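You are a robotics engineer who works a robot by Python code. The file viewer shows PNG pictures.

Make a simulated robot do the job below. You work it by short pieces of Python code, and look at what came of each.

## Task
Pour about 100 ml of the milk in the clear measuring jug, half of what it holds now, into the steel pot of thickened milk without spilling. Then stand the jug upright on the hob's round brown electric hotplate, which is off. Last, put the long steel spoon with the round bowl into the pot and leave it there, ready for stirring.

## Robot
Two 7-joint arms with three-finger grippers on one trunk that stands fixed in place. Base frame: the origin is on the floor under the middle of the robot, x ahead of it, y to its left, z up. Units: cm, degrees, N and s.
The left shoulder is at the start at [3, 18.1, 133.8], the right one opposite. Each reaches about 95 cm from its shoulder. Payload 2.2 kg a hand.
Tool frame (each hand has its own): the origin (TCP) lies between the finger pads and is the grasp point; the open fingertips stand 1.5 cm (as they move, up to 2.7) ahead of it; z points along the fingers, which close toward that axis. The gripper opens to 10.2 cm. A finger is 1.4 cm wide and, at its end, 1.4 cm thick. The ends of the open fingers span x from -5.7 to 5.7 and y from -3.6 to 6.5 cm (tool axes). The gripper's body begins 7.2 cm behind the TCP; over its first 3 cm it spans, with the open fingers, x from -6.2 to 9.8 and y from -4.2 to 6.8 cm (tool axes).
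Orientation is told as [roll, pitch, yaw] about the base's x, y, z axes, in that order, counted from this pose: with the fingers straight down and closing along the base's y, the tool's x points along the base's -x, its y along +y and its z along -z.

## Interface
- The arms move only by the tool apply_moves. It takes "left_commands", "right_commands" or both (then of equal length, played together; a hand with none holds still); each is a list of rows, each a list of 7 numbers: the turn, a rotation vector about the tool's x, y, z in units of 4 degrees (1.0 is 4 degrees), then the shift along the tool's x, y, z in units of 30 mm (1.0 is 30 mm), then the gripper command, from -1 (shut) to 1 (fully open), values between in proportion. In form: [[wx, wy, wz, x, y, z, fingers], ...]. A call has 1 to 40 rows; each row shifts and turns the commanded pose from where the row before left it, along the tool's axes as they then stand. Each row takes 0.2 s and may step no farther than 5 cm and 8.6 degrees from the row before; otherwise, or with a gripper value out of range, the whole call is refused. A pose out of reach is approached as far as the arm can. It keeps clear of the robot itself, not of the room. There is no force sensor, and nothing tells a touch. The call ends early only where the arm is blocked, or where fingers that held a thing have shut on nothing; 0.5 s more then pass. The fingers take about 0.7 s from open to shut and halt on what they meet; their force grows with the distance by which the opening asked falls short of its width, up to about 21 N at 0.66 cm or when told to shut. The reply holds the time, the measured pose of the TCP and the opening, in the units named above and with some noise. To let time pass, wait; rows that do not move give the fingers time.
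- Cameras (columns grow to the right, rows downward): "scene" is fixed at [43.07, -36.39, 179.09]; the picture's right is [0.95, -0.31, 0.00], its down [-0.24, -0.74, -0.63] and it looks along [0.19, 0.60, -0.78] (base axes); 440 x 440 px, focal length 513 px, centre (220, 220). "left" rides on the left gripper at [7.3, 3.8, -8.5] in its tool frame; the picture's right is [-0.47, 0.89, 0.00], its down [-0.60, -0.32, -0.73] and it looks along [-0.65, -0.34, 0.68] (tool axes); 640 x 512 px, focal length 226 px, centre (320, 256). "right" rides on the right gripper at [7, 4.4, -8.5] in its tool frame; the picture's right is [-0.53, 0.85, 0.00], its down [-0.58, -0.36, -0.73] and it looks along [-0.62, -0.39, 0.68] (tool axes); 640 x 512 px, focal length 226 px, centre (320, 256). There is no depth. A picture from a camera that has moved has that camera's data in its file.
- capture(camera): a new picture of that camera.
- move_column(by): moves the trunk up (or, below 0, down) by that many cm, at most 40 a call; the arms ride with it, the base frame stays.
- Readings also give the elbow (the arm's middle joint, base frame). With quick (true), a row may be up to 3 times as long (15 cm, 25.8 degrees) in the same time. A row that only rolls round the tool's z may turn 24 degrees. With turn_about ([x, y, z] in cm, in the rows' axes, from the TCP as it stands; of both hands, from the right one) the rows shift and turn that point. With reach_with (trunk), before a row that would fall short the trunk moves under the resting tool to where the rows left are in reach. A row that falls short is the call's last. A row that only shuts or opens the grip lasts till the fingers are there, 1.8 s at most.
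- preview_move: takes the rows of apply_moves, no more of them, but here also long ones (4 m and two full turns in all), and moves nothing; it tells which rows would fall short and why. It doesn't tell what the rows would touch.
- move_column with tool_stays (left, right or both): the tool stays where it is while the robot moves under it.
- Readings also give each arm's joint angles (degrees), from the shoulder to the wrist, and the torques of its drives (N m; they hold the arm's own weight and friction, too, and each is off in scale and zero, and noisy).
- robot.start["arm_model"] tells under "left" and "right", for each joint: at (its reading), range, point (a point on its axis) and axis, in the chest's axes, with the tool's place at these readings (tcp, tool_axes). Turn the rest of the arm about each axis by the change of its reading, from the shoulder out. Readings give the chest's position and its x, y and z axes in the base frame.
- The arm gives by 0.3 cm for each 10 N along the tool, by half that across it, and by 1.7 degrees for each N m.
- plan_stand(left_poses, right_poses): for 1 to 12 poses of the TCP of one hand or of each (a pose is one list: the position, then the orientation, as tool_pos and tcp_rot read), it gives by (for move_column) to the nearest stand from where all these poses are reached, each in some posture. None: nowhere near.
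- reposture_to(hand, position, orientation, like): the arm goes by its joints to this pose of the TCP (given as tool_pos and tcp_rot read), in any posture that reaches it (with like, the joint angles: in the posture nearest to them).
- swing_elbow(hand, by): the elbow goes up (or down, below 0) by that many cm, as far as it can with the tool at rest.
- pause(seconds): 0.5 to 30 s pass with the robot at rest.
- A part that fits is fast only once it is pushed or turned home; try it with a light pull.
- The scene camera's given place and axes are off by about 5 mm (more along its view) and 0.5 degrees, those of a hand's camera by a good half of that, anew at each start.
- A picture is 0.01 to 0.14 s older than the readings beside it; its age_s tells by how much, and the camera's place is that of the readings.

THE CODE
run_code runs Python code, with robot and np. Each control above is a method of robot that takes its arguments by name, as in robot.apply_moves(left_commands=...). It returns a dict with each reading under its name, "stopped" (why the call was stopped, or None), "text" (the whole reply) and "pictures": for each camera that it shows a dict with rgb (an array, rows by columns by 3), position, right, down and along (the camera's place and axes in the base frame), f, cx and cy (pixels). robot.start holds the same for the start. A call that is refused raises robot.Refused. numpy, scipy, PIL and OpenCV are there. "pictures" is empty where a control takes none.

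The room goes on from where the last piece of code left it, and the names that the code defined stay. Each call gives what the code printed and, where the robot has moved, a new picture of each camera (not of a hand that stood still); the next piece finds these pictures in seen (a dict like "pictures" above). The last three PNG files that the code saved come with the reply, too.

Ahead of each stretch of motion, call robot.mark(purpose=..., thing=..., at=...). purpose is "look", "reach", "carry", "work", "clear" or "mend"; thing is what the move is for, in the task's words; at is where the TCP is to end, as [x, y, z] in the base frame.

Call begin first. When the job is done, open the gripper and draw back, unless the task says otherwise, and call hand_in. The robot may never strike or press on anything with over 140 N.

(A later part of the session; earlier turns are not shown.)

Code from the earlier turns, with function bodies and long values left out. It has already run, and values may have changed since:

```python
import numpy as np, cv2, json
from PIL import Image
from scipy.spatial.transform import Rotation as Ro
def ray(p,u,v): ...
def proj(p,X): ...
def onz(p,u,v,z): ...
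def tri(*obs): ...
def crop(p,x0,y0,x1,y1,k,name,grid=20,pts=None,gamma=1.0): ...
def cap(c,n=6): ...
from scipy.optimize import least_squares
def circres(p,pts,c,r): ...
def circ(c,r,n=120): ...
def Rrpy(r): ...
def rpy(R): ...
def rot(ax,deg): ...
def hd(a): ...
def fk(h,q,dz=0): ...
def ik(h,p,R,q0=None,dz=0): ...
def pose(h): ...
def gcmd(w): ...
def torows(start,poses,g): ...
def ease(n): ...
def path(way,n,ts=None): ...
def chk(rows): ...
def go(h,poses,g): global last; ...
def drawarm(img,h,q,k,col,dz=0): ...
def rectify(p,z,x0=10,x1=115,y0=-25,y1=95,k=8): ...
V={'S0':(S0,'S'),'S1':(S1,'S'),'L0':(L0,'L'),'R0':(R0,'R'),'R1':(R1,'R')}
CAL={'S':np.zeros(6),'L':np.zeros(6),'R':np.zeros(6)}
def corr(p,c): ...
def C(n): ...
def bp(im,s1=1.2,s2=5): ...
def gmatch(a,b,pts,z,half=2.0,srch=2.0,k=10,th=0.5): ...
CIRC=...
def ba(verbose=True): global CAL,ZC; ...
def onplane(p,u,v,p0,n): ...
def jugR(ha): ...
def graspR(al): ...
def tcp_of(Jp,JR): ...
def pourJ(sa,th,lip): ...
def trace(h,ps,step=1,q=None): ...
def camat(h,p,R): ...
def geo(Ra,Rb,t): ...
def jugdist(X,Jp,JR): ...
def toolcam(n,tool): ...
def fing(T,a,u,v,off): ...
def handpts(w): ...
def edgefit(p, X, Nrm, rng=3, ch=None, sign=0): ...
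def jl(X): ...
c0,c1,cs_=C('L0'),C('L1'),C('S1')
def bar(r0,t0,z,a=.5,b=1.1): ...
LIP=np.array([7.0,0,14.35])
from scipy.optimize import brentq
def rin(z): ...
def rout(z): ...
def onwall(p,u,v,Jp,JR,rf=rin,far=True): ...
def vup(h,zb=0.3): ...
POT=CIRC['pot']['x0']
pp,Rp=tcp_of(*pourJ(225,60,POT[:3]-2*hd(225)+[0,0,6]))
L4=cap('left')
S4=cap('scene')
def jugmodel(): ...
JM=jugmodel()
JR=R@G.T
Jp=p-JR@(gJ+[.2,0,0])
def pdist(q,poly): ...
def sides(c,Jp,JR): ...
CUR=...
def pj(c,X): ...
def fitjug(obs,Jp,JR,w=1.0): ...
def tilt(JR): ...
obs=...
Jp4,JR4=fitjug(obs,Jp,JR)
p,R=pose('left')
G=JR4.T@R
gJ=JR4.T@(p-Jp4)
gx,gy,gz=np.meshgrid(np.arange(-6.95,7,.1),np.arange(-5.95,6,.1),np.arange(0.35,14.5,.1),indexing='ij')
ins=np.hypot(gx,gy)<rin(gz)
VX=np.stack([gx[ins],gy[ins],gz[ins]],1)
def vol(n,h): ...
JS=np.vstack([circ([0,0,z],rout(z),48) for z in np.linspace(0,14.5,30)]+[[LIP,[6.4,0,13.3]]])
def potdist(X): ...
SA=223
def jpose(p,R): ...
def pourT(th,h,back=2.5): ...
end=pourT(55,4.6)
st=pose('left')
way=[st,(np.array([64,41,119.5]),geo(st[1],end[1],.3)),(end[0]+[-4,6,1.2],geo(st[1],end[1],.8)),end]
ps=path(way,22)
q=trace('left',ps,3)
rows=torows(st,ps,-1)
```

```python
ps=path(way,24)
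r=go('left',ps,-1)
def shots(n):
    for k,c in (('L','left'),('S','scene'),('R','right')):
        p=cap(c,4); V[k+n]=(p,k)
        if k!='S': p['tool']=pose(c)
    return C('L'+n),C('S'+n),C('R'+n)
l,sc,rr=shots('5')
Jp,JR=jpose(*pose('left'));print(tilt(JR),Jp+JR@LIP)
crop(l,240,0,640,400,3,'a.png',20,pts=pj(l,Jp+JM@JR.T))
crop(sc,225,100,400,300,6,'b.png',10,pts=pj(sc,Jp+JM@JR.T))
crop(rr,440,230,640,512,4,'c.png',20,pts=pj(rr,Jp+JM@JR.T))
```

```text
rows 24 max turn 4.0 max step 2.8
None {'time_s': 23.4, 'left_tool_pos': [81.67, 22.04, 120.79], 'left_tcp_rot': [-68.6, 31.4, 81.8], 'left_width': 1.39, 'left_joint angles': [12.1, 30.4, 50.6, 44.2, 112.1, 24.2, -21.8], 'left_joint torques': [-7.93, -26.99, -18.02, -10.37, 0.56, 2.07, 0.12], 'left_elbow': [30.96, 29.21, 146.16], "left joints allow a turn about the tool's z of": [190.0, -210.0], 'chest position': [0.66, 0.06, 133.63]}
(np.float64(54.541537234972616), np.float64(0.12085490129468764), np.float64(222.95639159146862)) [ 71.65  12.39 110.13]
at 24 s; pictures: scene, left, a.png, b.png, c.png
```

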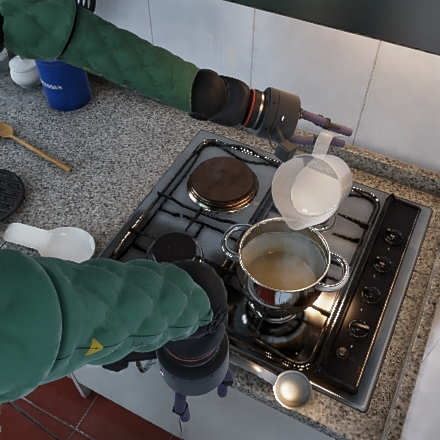

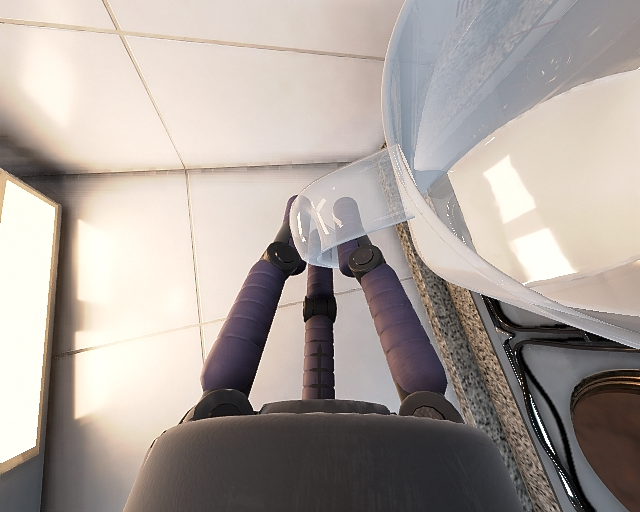

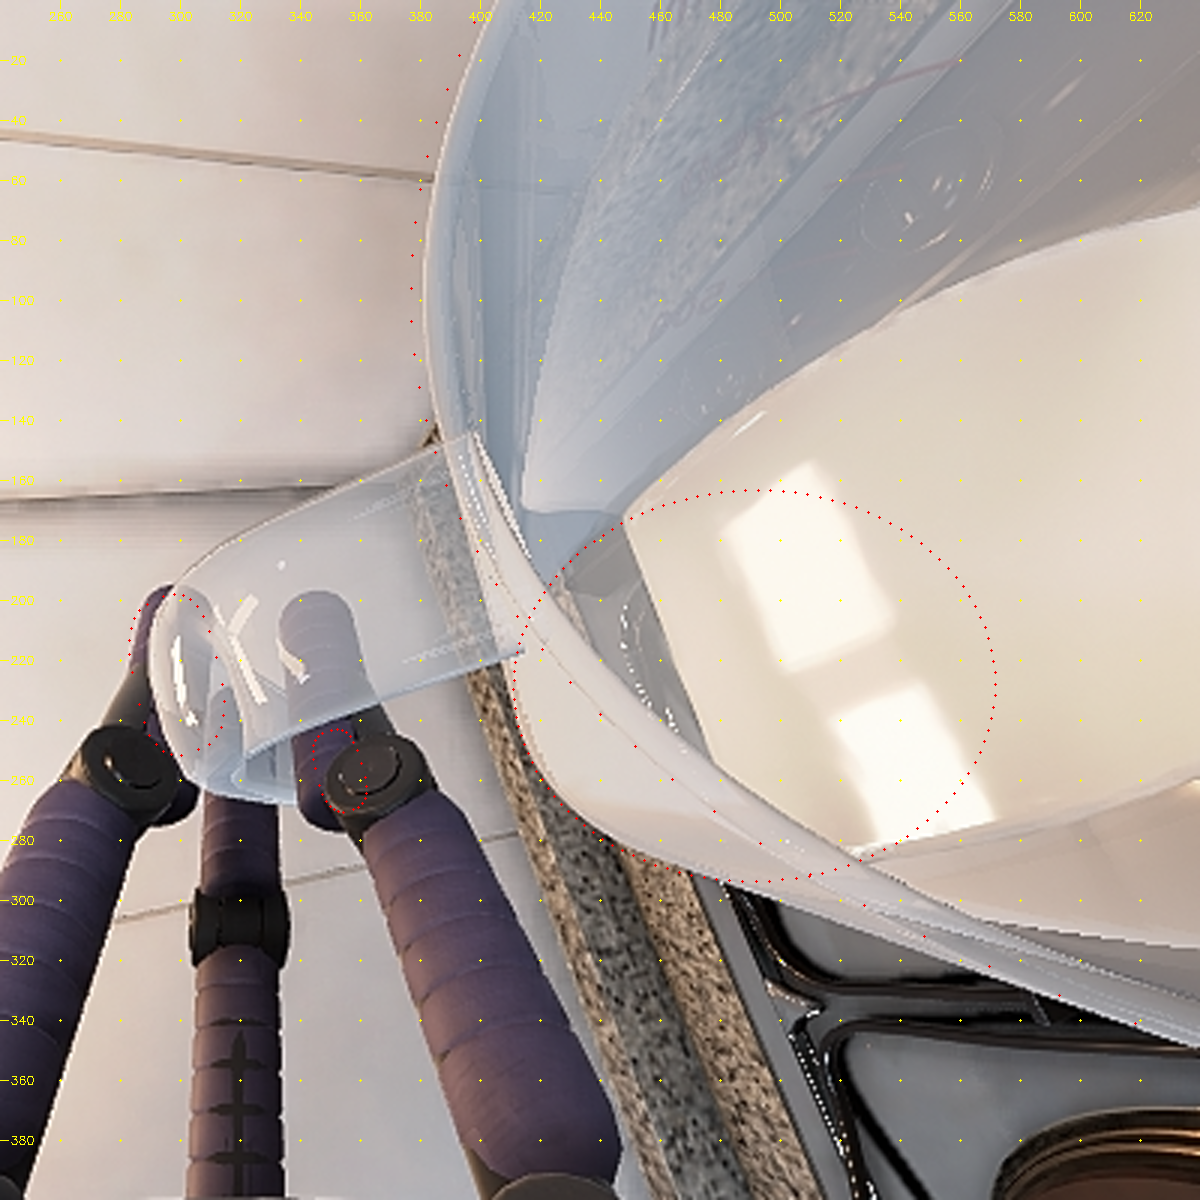

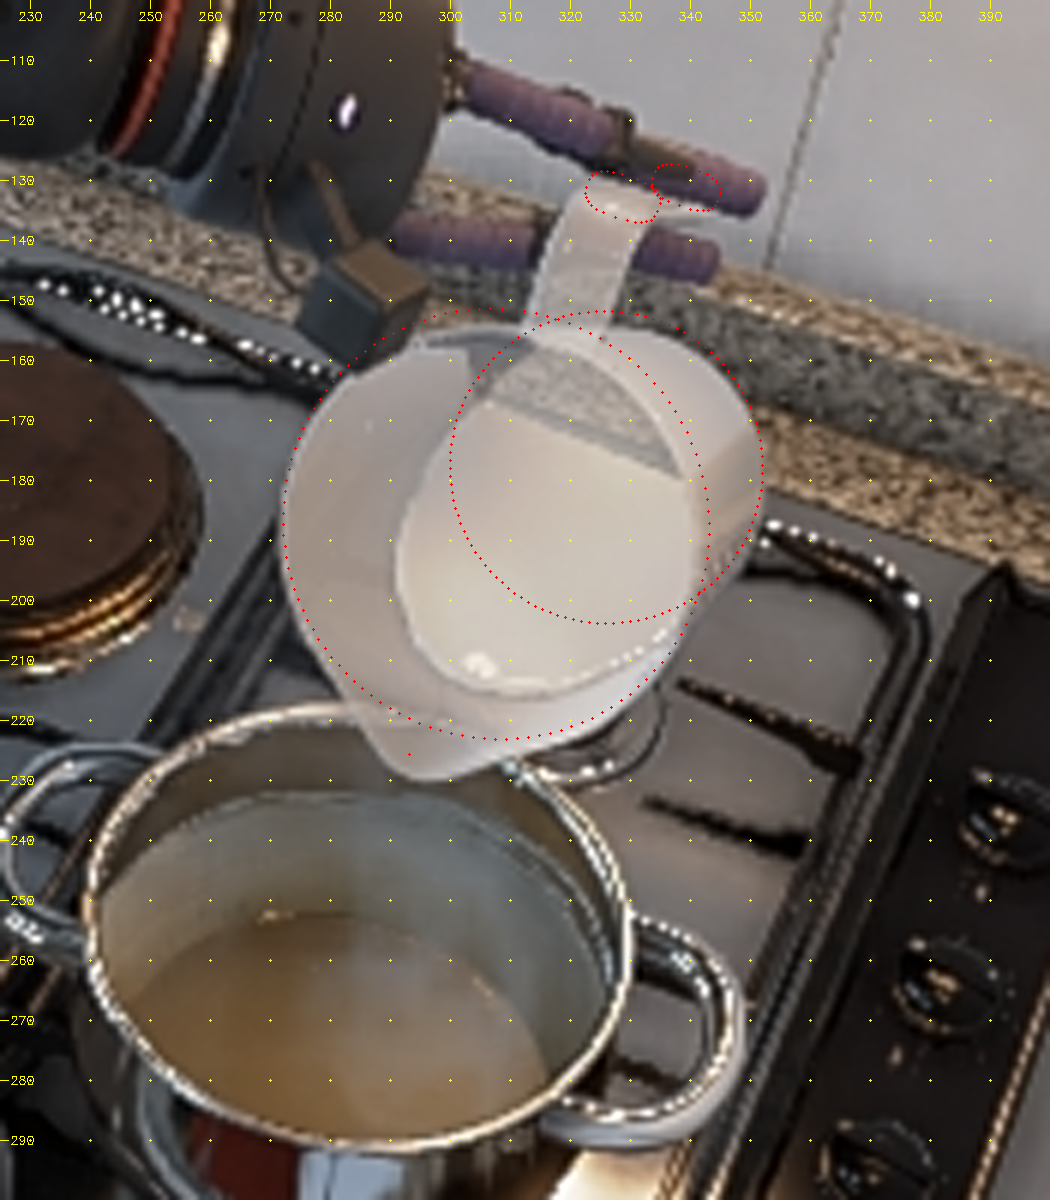

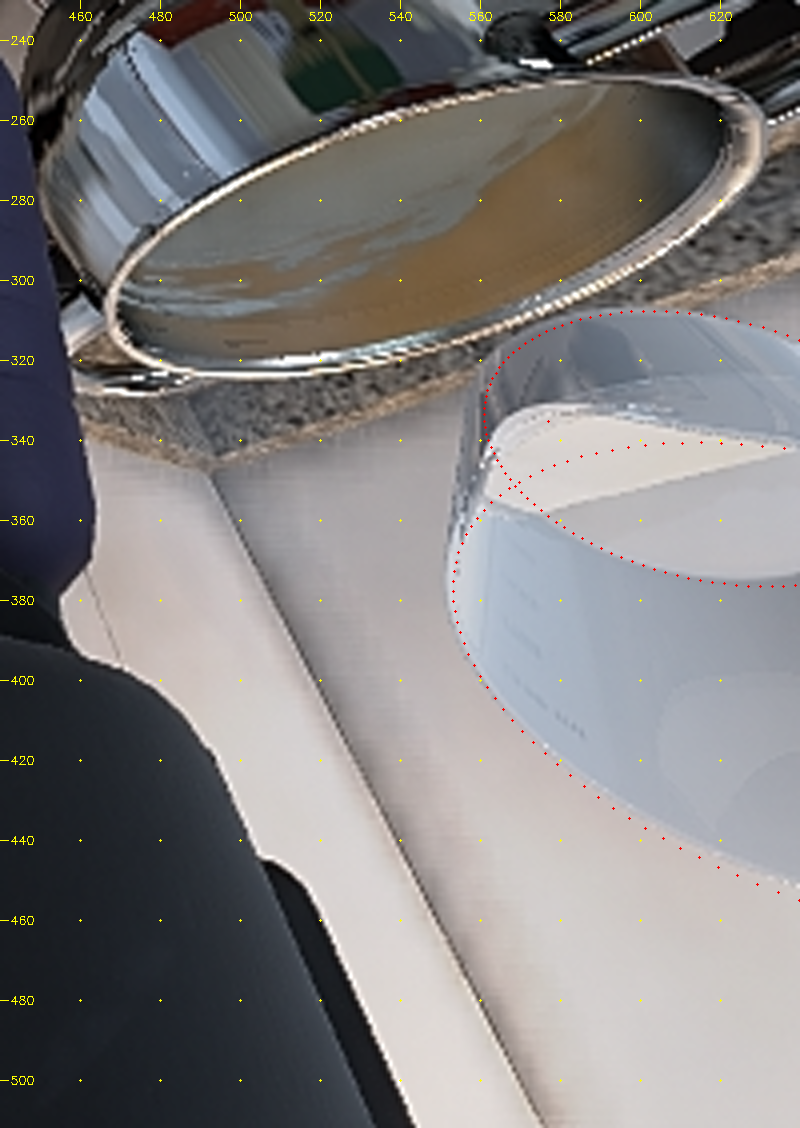

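```python
obs=[(l,'rim',[(401,0),(390,32),(384,60),(381,95),(382.5,122),(388.5,150),(560,312),(600,329),(635,343)]),
     (l,'base',[(412,238),(420,257),(435,274),(455,286)]),
     (sc,'rim',[(271.7,190),(274,175),(281,164),(306,154.3),(325,160),(337,174),(342,192),(276,206)]),
     (sc,'base',[(330,154.3),(340,158),(348,166.5),(352,180),(349,194)]),(sc,'lip',[(294,229.5)]),
     (rr,'rim',[(551.5,375),(555,391),(570,411),(600,434),(630,448)]),(rr,'base',[(580,310),(600,307.5),(630,312)])]
Jp5,JR5=fitjug(obs,Jp,JR); print(tilt(JR5),Jp5+JR5@LIP)
def camM(c): return np.array([c['right'],c['down'],c['along']]).T
REL=(camM(l).T@(Jp5-l['position']),camM(l).T@JR5)
def jfromcam(l): return l['position']+camM(l)@REL[0],camM(l)@REL[1]
def injug(c,u,v,Jp,JR):
    X=onwall(c,u,v,Jp,JR)
    if X[2]<0.3:
        o,d=ray(c,u,v);o=(o-Jp)@JR;d=d@JR;X=o+d*(0.3-o[2])/d[2]
    return X
def level(c,pts,Jp,JR):
    X=np.array([injug(c,u,v,Jp,JR) for u,v in pts]); n=JR[2]; h=X@n
    print('h',h,'vol',[round(vol(n,a)) for a in h])
    u,_,vt=np.linalg.svd(X-X.mean(0)); m=vt[2]*np.sign(vt[2]@n); print('free plane tilt %.1f roll %.1f vol %.0f'%(np.degrees(np.arccos(m[2])),np.degrees(np.arcsin(m[1])),vol(m,X.mean(0)@m)))
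level(l,[(635,70),(600,78),(560,92),(520,113.5),(480,143),(450,177),(460,205),(475,246),(540,280),(580,271.5),(620,263)],Jp5,JR5)
level(sc,[(307,167),(320,172.5),(335,178.5),(296,177),(291,192),(295,206),(303,214),(312,216.5),(325,213.5)],Jp5,JR5)
level(rr,[(575,357.5),(600,351),(630,343.5)],Jp5,JR5)
def contour(n,v):
    h=brentq(lambda a:vol(n,a)-v,-7,15); t=np.radians(np.arange(-180,181,2.))
    k=n[0]*np.cos(t)+n[1]*np.sin(t); z=(h-4.82*k)/(n[2]+k/14.5); X=np.stack([rin(z)*np.cos(t),rin(z)*np.sin(t),z],1)[(z>.3)&(z<14.5)]
    y=np.linspace(-4.8,4.8,40); x=(h-n[1]*y-.3*n[2])/n[0]; Y=np.stack([x,y,0*y+.3],1)[np.hypot(x,y)<4.84]
    return np.vstack([X,Y])
def show(l,sc,rr,vs):
    Jp,JR=jfromcam(l); X=Jp+np.vstack([contour(JR[2],v) for v in vs]+[JM[:120]])@JR.T
    print('tilt',np.round(tilt(JR),1),'lip',Jp+JR@LIP-POT[:3])
    crop(l,370,0,640,350,3,'a.png',20,pts=pj(l,X)); crop(sc,225,120,370,300,6,'b.png',10); crop(rr,460,230,640,460,4,'c.png',20)
    return Jp,JR
_=show(l,sc,rr,(200,100))
```

```text
dx [ 0.1  -0.21  0.13  0.15  0.07  1.37] res [ 1.4  0.2 -0.5 -0.3  0.5  1.4 -0.2 -0.5  0.5  1.1  0.5  0.3  0.4  0.4  0.1 -0.4 -2.2 -2.3 -2.5 -0.7  1.  -1.5 -1.1 -0.9  0.   1.6 -0.1 -2.   1.1  0.5 -1.
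 -1.9 -2.9  1.1  0.2 -0.3]
(np.float64(54.61436353513502), np.float64(1.3220551486301553), np.float64(223.62548954593888)) [ 71.66  12.17 110.11]
h [ 0.93  1.04  1.19  1.24  1.15  0.96  1.03  1.11 -0.89 -0.2   0.49] vol [182, 192, 206, 211, 202, 184, 191, 198, 57, 95, 144]
free plane tilt 54.9 roll -6.6 vol 153
h [0.91 0.82 0.78 0.72 0.98 0.88 1.24 1.65 1.96] vol [180, 172, 168, 163, 187, 177, 211, 253, 287]
free plane tilt 57.0 roll -3.1 vol 202
h [0.83 0.77 0.76] vol [173, 168, 167]
free plane tilt 89.4 roll 1.4 vol 733
tilt [ 54.6   1.3 223.6] lip [1.9  1.53 4.76]
at 24 s; pictures: a.png, b.png, c.png
```

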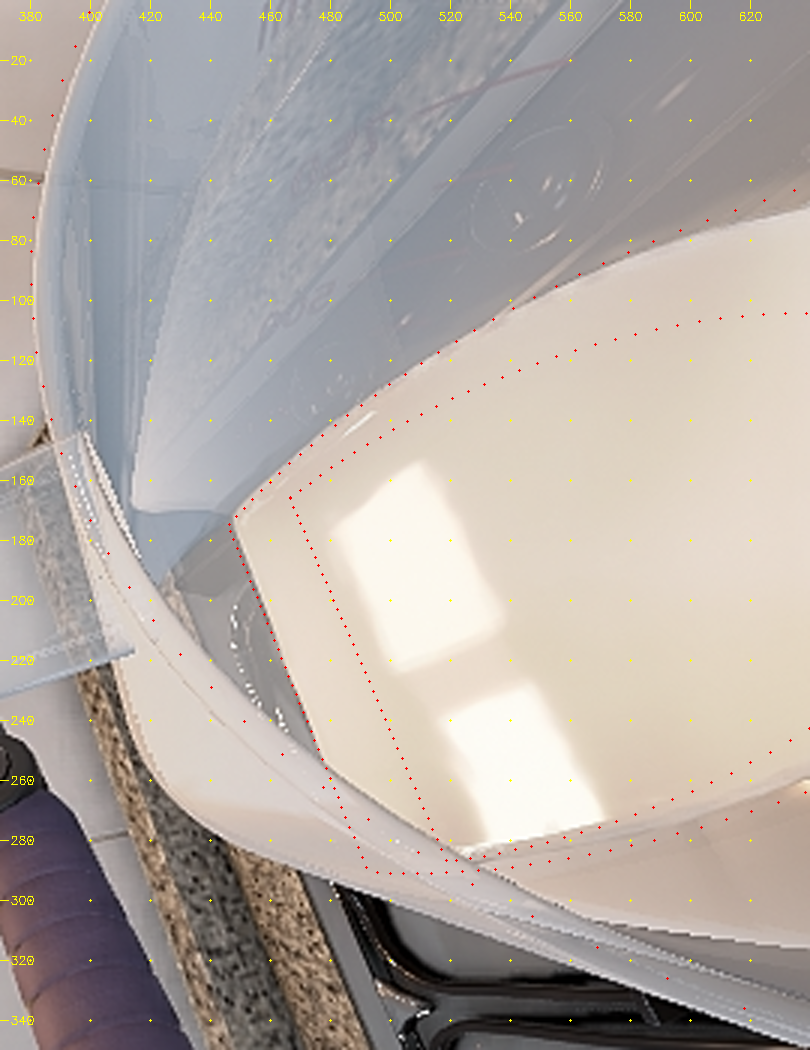

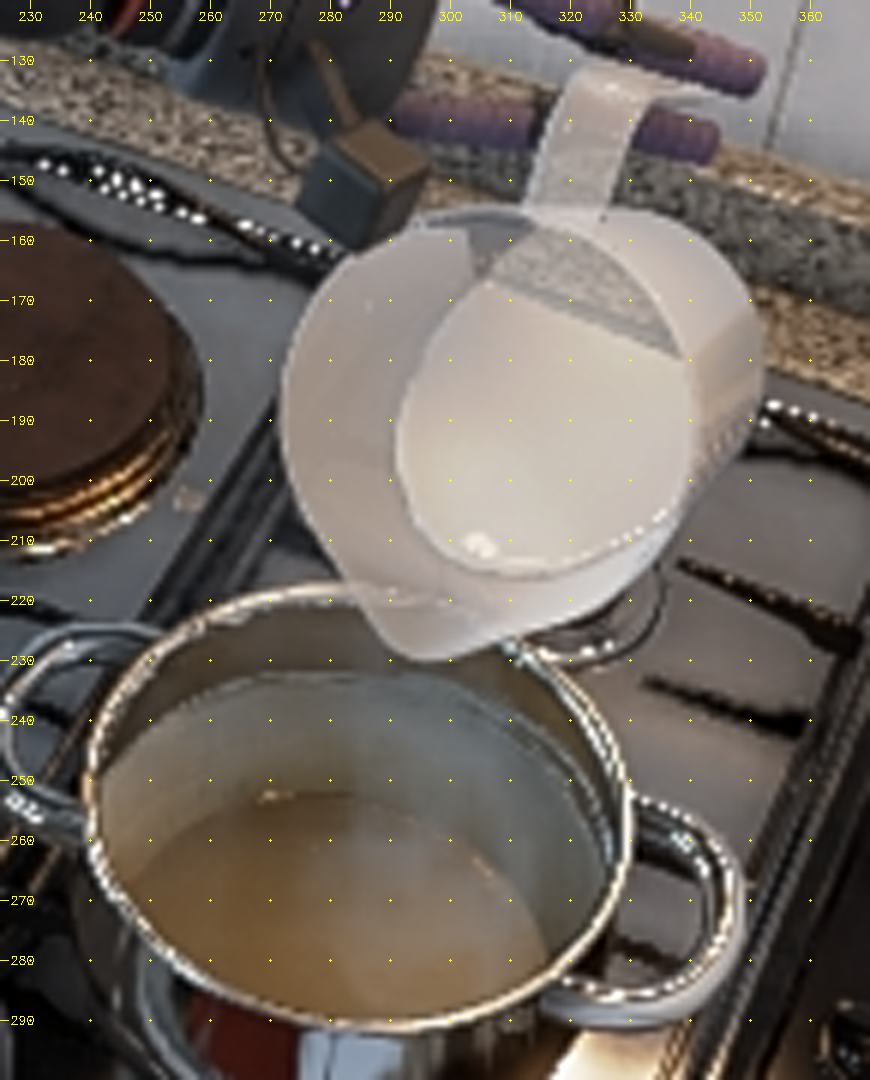

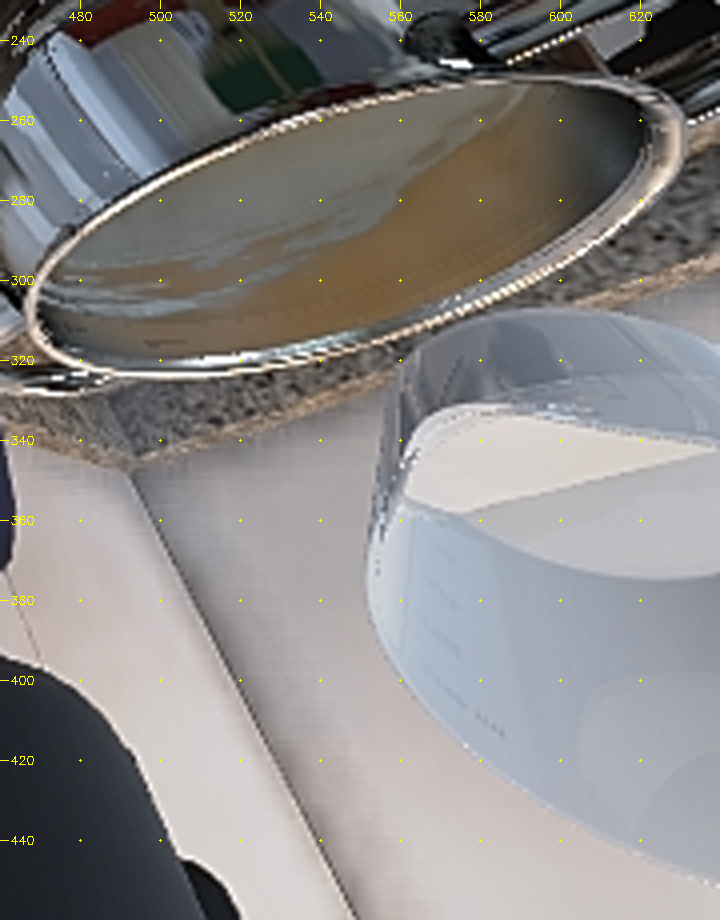

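```python
p,R=pose('left'); G=JR5.T@R; gJ=JR5.T@(p-Jp5)
end=pourT(67,3.2,2.2)
robot.mark(purpose='work',thing='milk in the clear measuring jug, into the steel pot',at=pourT(73,2.8,2.2)[0].round(1).tolist())
t=np.arange(1,14)/13; u=1-(1-t*t*(3-2*t))**1.5
st=pose('left'); l0=Jp5+JR5@LIP; Je=jpose(*end); l1=Je[0]+Je[1]@LIP
def lippath(st,end,us):
    a,b=jpose(*st),jpose(*end); la,lb=a[0]+a[1]@LIP,b[0]+b[1]@LIP; out=[]
    for x in us:
        JR=geo(a[1],b[1],x); out.append(tcp_of(la+(lb-la)*x-JR@LIP,JR))
    return out
r=go('left',lippath(st,end,u),-1)
from scipy.ndimage import map_coordinates, gaussian_filter1d
def basevol(l,bias=0.1):
    Jp,JR=jfromcam(l); n=JR[2]; hs=np.arange(-3.6,1.6,0.02); y=np.linspace(-1.5,3.0,25); g=l['rgb'].astype(float)@[1,0,-.5]; pr=[]
    for h in hs:
        x=(h-n[1]*y-.3*n[2])/n[0]; uv=proj(l,Jp+np.stack([x,y,0*y+.3],1)@JR.T)-.5
        pr.append(map_coordinates(g,[uv[:,1],uv[:,0]],order=1))
    d=np.median(-np.gradient(gaussian_filter1d(np.array(pr),2,axis=0),axis=0),axis=1); i=d.argmax()
    return dict(h=round(hs[i],2),v=round(vol(n,hs[i]+bias)),s=round(d[i],1),tilt=round(tilt(JR)[0],1))
print('ref',basevol(C('L5')))
print(basevol(corr(r['pictures']['left'],CAL['L'])))
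l,sc,rr=shots('6'); print(basevol(l)); _=show(l,sc,rr,(200,100))
```

```text
rows 13 max turn 1.7 max step 0.4
None {'time_s': 27.1, 'left_tool_pos': [79.75, 19.86, 121.78], 'left_tcp_rot': [-75.6, 20.4, 78.3], 'left_width': 1.39, 'left_joint angles': [10.1, 20.8, 68.6, 35.9, 126.4, 25.5, -45.4], 'left_joint torques': [-8.27, -24.68, -17.95, -10.71, 0.58, 2.18, -0.05], 'left_elbow': [28.0, 26.96, 145.27], "left joints allow a turn about the tool's z of": [150.0, -230.0], 'chest position': [0.64, 0.05, 133.63]}
ref {'h': np.float64(1.08), 'v': 205, 's': np.float64(7.2), 'tilt': np.float64(54.6)}
Traceback (most recent call last):
  File "code27", line 22, in <module>
    print(basevol(corr(r['pictures']['left'],CAL['L'])))
                       ~~~~~~~~~~~~~^^^^^^^^
KeyError: 'left'
at 27 s; pictures: scene, left
```

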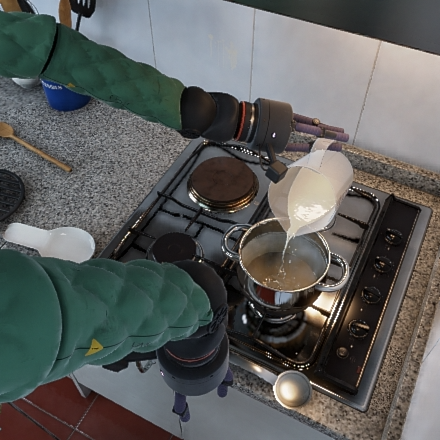

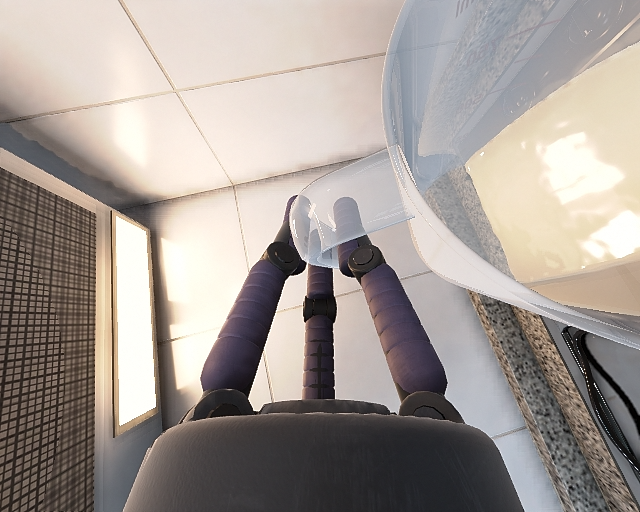

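```python
print(basevol(corr(seen['left'],CAL['L']),0.04))
for i in range(3):
    r=robot.capture(camera='left'); print(r.get('time_s'),basevol(corr(r['pictures']['left'],CAL['L']),0.04))
l,sc,rr=shots('6'); print(basevol(l,0.04)); _=show(l,sc,rr,(200,150,100))
```

```text
{'h': np.float64(-0.16), 'v': 192, 's': np.float64(5.4), 'tilt': np.float64(66.9)}
None {'h': np.float64(-0.32), 'v': 175, 's': np.float64(7.6), 'tilt': np.float64(66.9)}
None {'h': np.float64(-0.3), 'v': 177, 's': np.float64(7.7), 'tilt': np.float64(66.9)}
None {'h': np.float64(-0.32), 'v': 175, 's': np.float64(8.0), 'tilt': np.float64(66.9)}
{'h': np.float64(-0.34), 'v': 173, 's': np.float64(9.0), 'tilt': np.float64(66.9)}
tilt [ 66.9  -0.2 223. ] lip [1.56 1.55 3.17]
at 31 s; pictures: a.png, b.png, c.png
```

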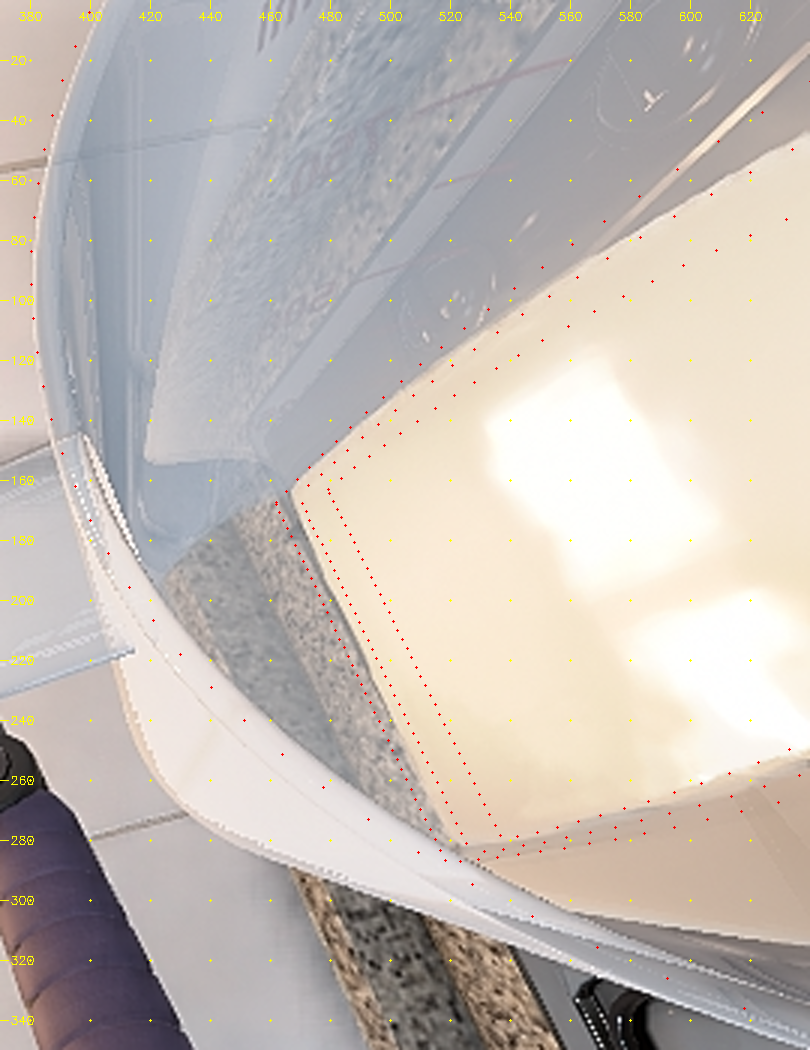

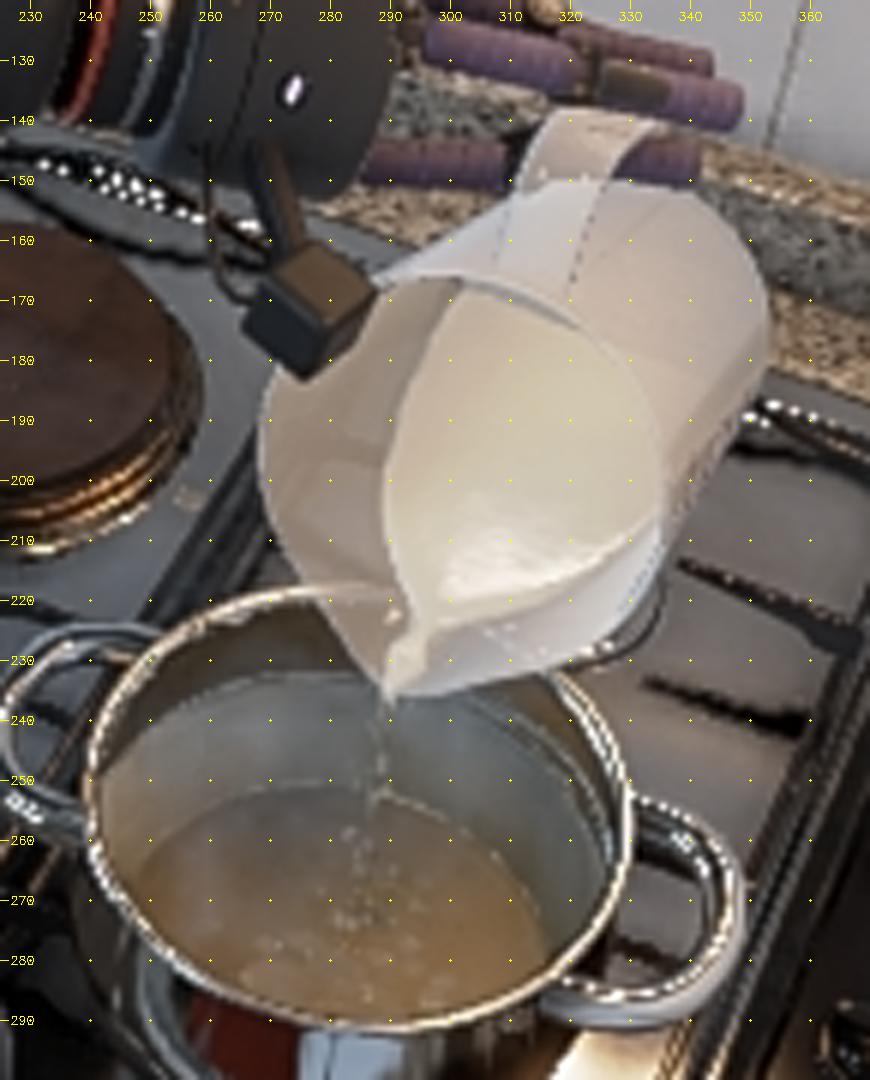

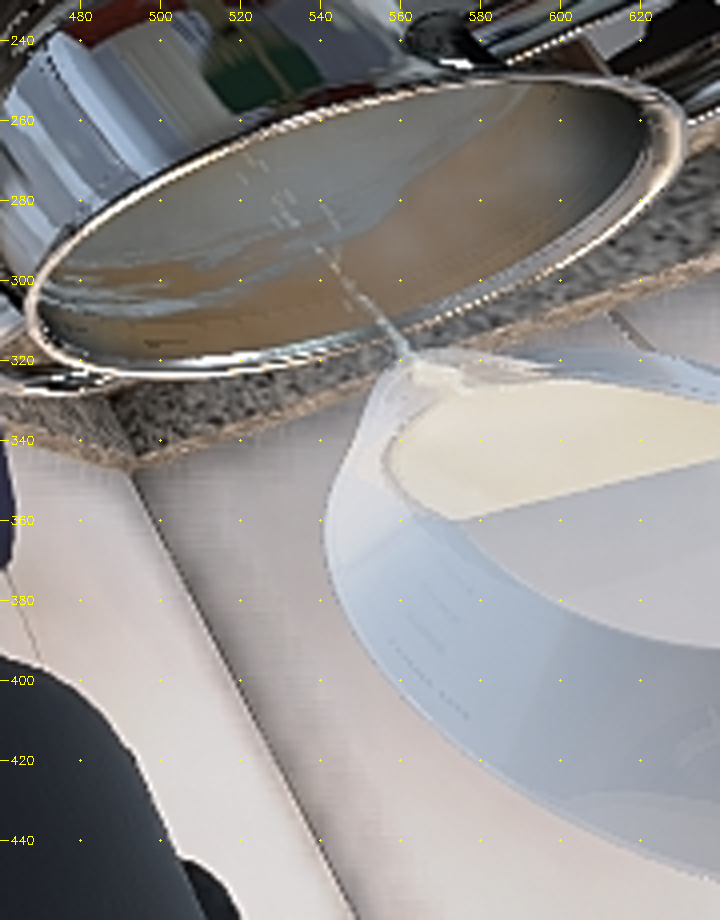

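```python
import time
r=go('left',lippath(pose('left'),pourT(73,2.8,2.2),ease(9)),-1)
log=[]
for i in range(10):
    c=robot.capture(camera='left'); b=basevol(corr(c['pictures']['left'],CAL['L']),0.04); log.append(c['pictures']['left']); print(b,c['text'][:40])
    if b['v']<=104: break
    time.sleep(0.2)
if b['v']<=110:
    r=go('left',lippath(pose('left'),pourT(55,4.6,2.2),ease(7)),-1)
l,sc,rr=shots('7'); print(basevol(l,0.04)); _=show(l,sc,rr,(200,150,100))
```

```text
rows 9 max turn 1.0 max step 0.3
None {'time_s': 35.6, 'left_tool_pos': [78.58, 18.96, 122.69], 'left_tcp_rot': [-79.3, 15.8, 77.3], 'left_width': 1.39, 'left_joint angles': [9.3, 17.0, 75.0, 34.3, 133.8, 28.3, -56.9], 'left_joint torques': [-8.17, -23.49, -17.7, -10.08, 0.39, 2.36, 0.0], 'left_elbow': [26.63, 26.16, 144.87], "left joints allow a turn about the tool's z of": [130.0, -240.0], 'chest position': [0.63, 0.04, 133.63]}
{'h': np.float64(-1.44), 'v': 130, 's': np.float64(5.5), 'tilt': np.float64(73.0)} taken
{'h': np.float64(-1.5), 'v': 124, 's': np.float64(5.4), 'tilt': np.float64(73.0)} taken
{'h': np.float64(-1.54), 'v': 120, 's': np.float64(4.6), 'tilt': np.float64(73.0)} taken
{'h': np.float64(-1.58), 'v': 117, 's': np.float64(5.2), 'tilt': np.float64(73.0)} taken
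{'h': np.float64(-1.6), 'v': 115, 's': np.float64(5.4), 'tilt': np.float64(73.0)} taken
{'h': np.float64(-1.64), 'v': 111, 's': np.float64(5.5), 'tilt': np.float64(73.0)} taken
{'h': np.float64(-1.7), 'v': 105, 's': np.float64(5.6), 'tilt': np.float64(73.0)} taken
{'h': np.float64(-1.68), 'v': 107, 's': np.float64(5.6), 'tilt': np.float64(73.0)} taken
{'h': np.float64(-1.7), 'v': 105, 's': np.float64(6.0), 'tilt': np.float64(73.0)} taken
{'h': np.float64(-1.72), 'v': 104, 's': np.float64(5.2), 'tilt': np.float64(73.0)} taken
rows 7 max turn 3.8 max step 1.0
None {'time_s': 40.7, 'left_tool_pos': [81.57, 21.69, 120.7], 'left_tcp_rot': [-67.8, 30.0, 81.5], 'left_width': 1.39, 'left_joint angles': [11.7, 30.7, 48.8, 45.9, 111.0, 23.3, -22.2], 'left_joint torques': [-7.99, -25.23, -18.02, -9.77, 0.57, 1.79, 0.02], 'left_elbow': [30.94, 29.28, 146.61], "left joints allow a turn about the tool's z of": [190.0, -210.0], 'chest position': [0.64, 0.06, 133.63]}
{'h': np.float64(-0.02), 'v': 113, 's': np.float64(6.2), 'tilt': np.float64(55.3)}
tilt [ 55.3  -0.1 222.8] lip [1.75 1.57 4.65]
at 42 s; pictures: scene, left, a.png, b.png, c.png
```

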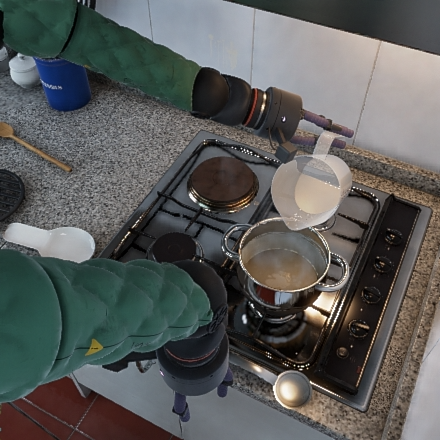

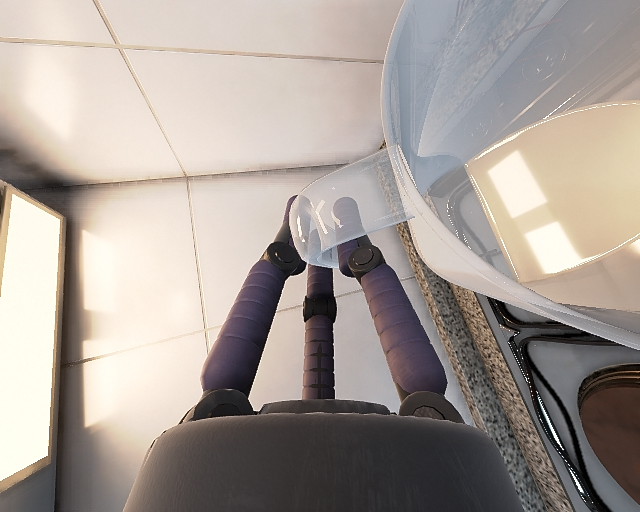

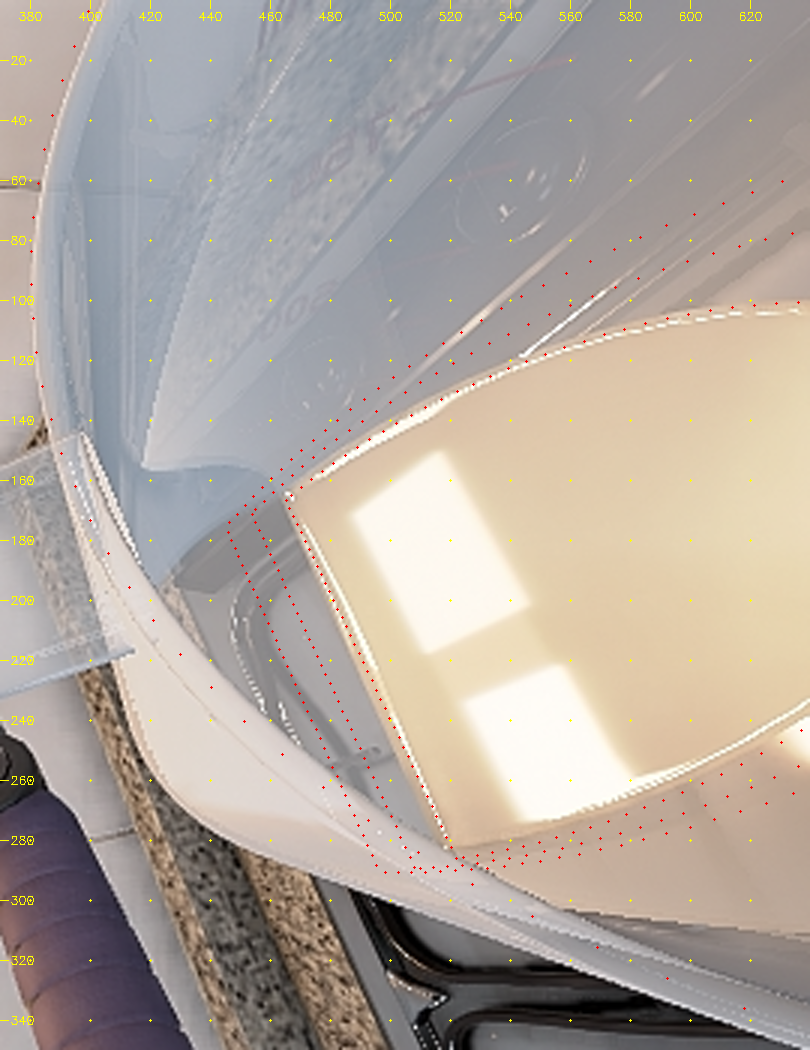

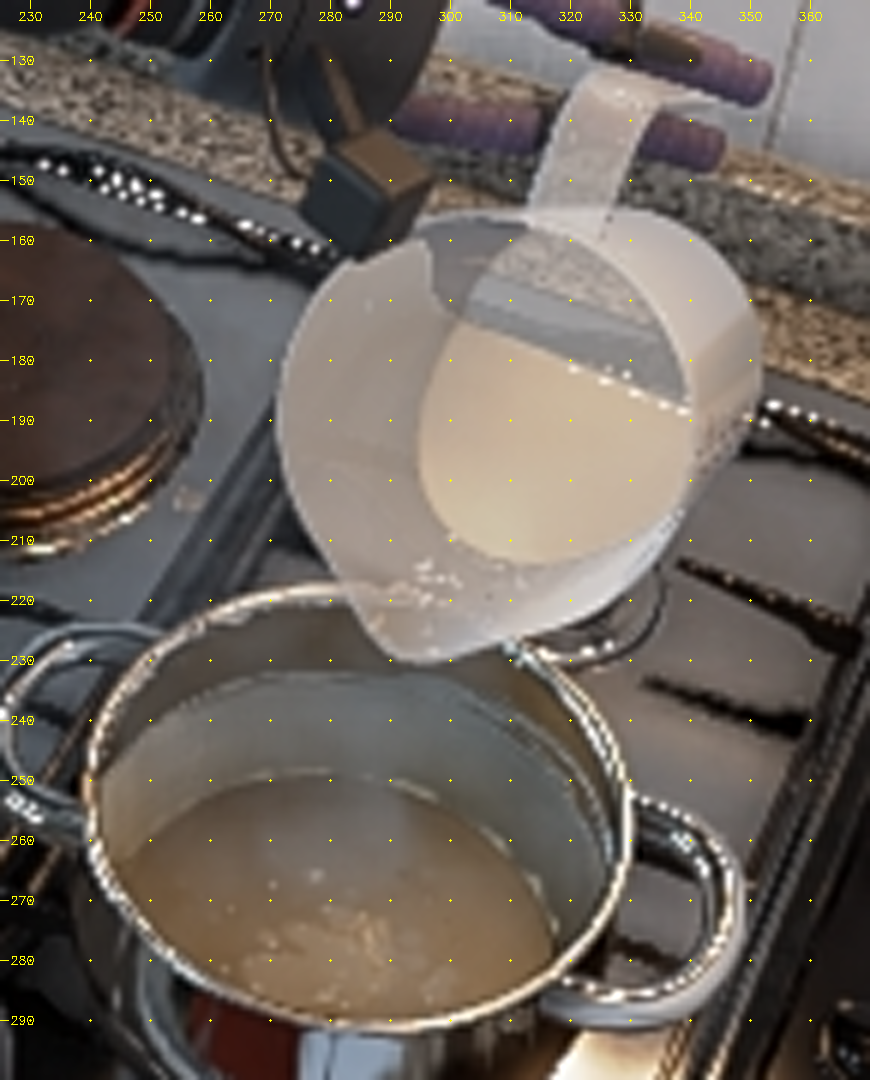

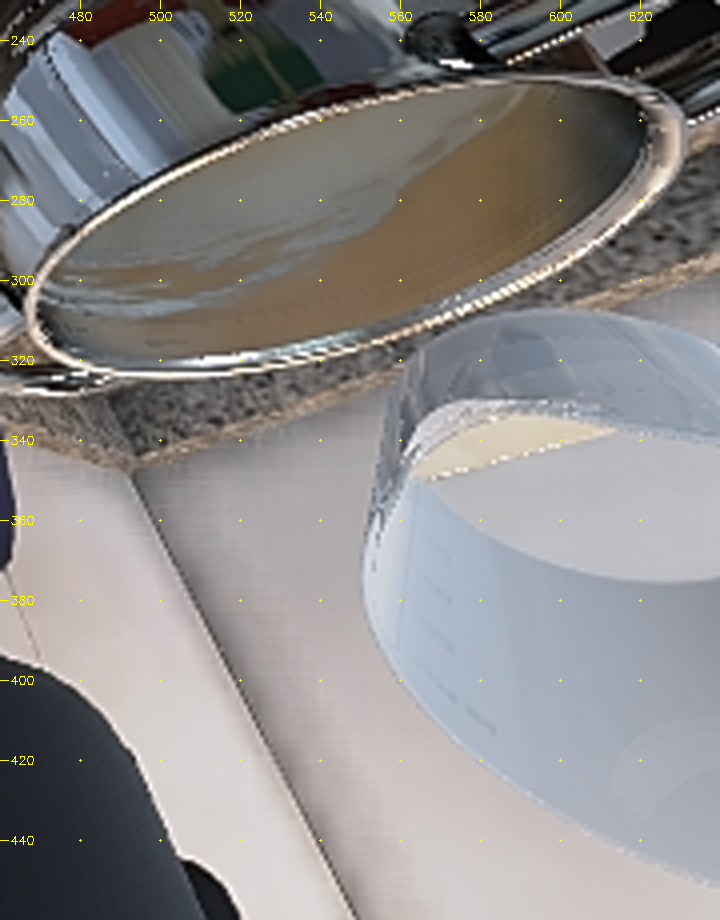

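```python
l,sc,rr=shots('7'); print(basevol(l,0.04))
Jp7,JR7=jfromcam(l)
level(l,[(635,100),(600,102),(560,113),(520,130.5),(480,155),(470,177),(490,224),(510,267)],Jp7,JR7)
level(sc,[(307,176),(320,181.3),(335,187.3),(297,183),(294.7,193),(297,204),(303,210.5),(313,213.8),(325,212)],Jp7,JR7)
level(rr,[(575,347.3),(590,343.2),(605,339.3)],Jp7,JR7)
def both(n1,n2,box,k,name):
    crop(V[n1][0],*box,k,'t1.jpg',10);crop(V[n2][0],*box,k,'t2.jpg',10)
    Image.fromarray(np.hstack([np.array(Image.open('t1.jpg')),np.array(Image.open('t2.jpg'))])).save(name)
both('L5','L7',(435,130,525,270),8,'a.png');both('R5','R7',(550,320,640,370),9,'b.png');both('S5','S7',(235,225,335,295),8,'c.png')
```

```text
{'h': np.float64(-0.02), 'v': 113, 's': np.float64(6.2), 'tilt': np.float64(55.4)}
h [-0.15 -0.07 -0.06 -0.08 -0.13 -0.16 -0.05 -0.03] vol [102, 107, 108, 106, 103, 101, 108, 109]
free plane tilt 55.5 roll 0.5 vol 107
h [-0.46 -0.51 -0.55 -0.51 -0.16  0.06  0.16  0.34  0.65] vol [82, 79, 77, 79, 101, 116, 123, 137, 162]
free plane tilt 60.5 roll -3.0 vol 102
h [-0.39 -0.39 -0.38] vol [86, 86, 87]
free plane tilt 0.0 roll 0.0 vol 0
at 42 s; pictures: a.png, b.png, c.png
```

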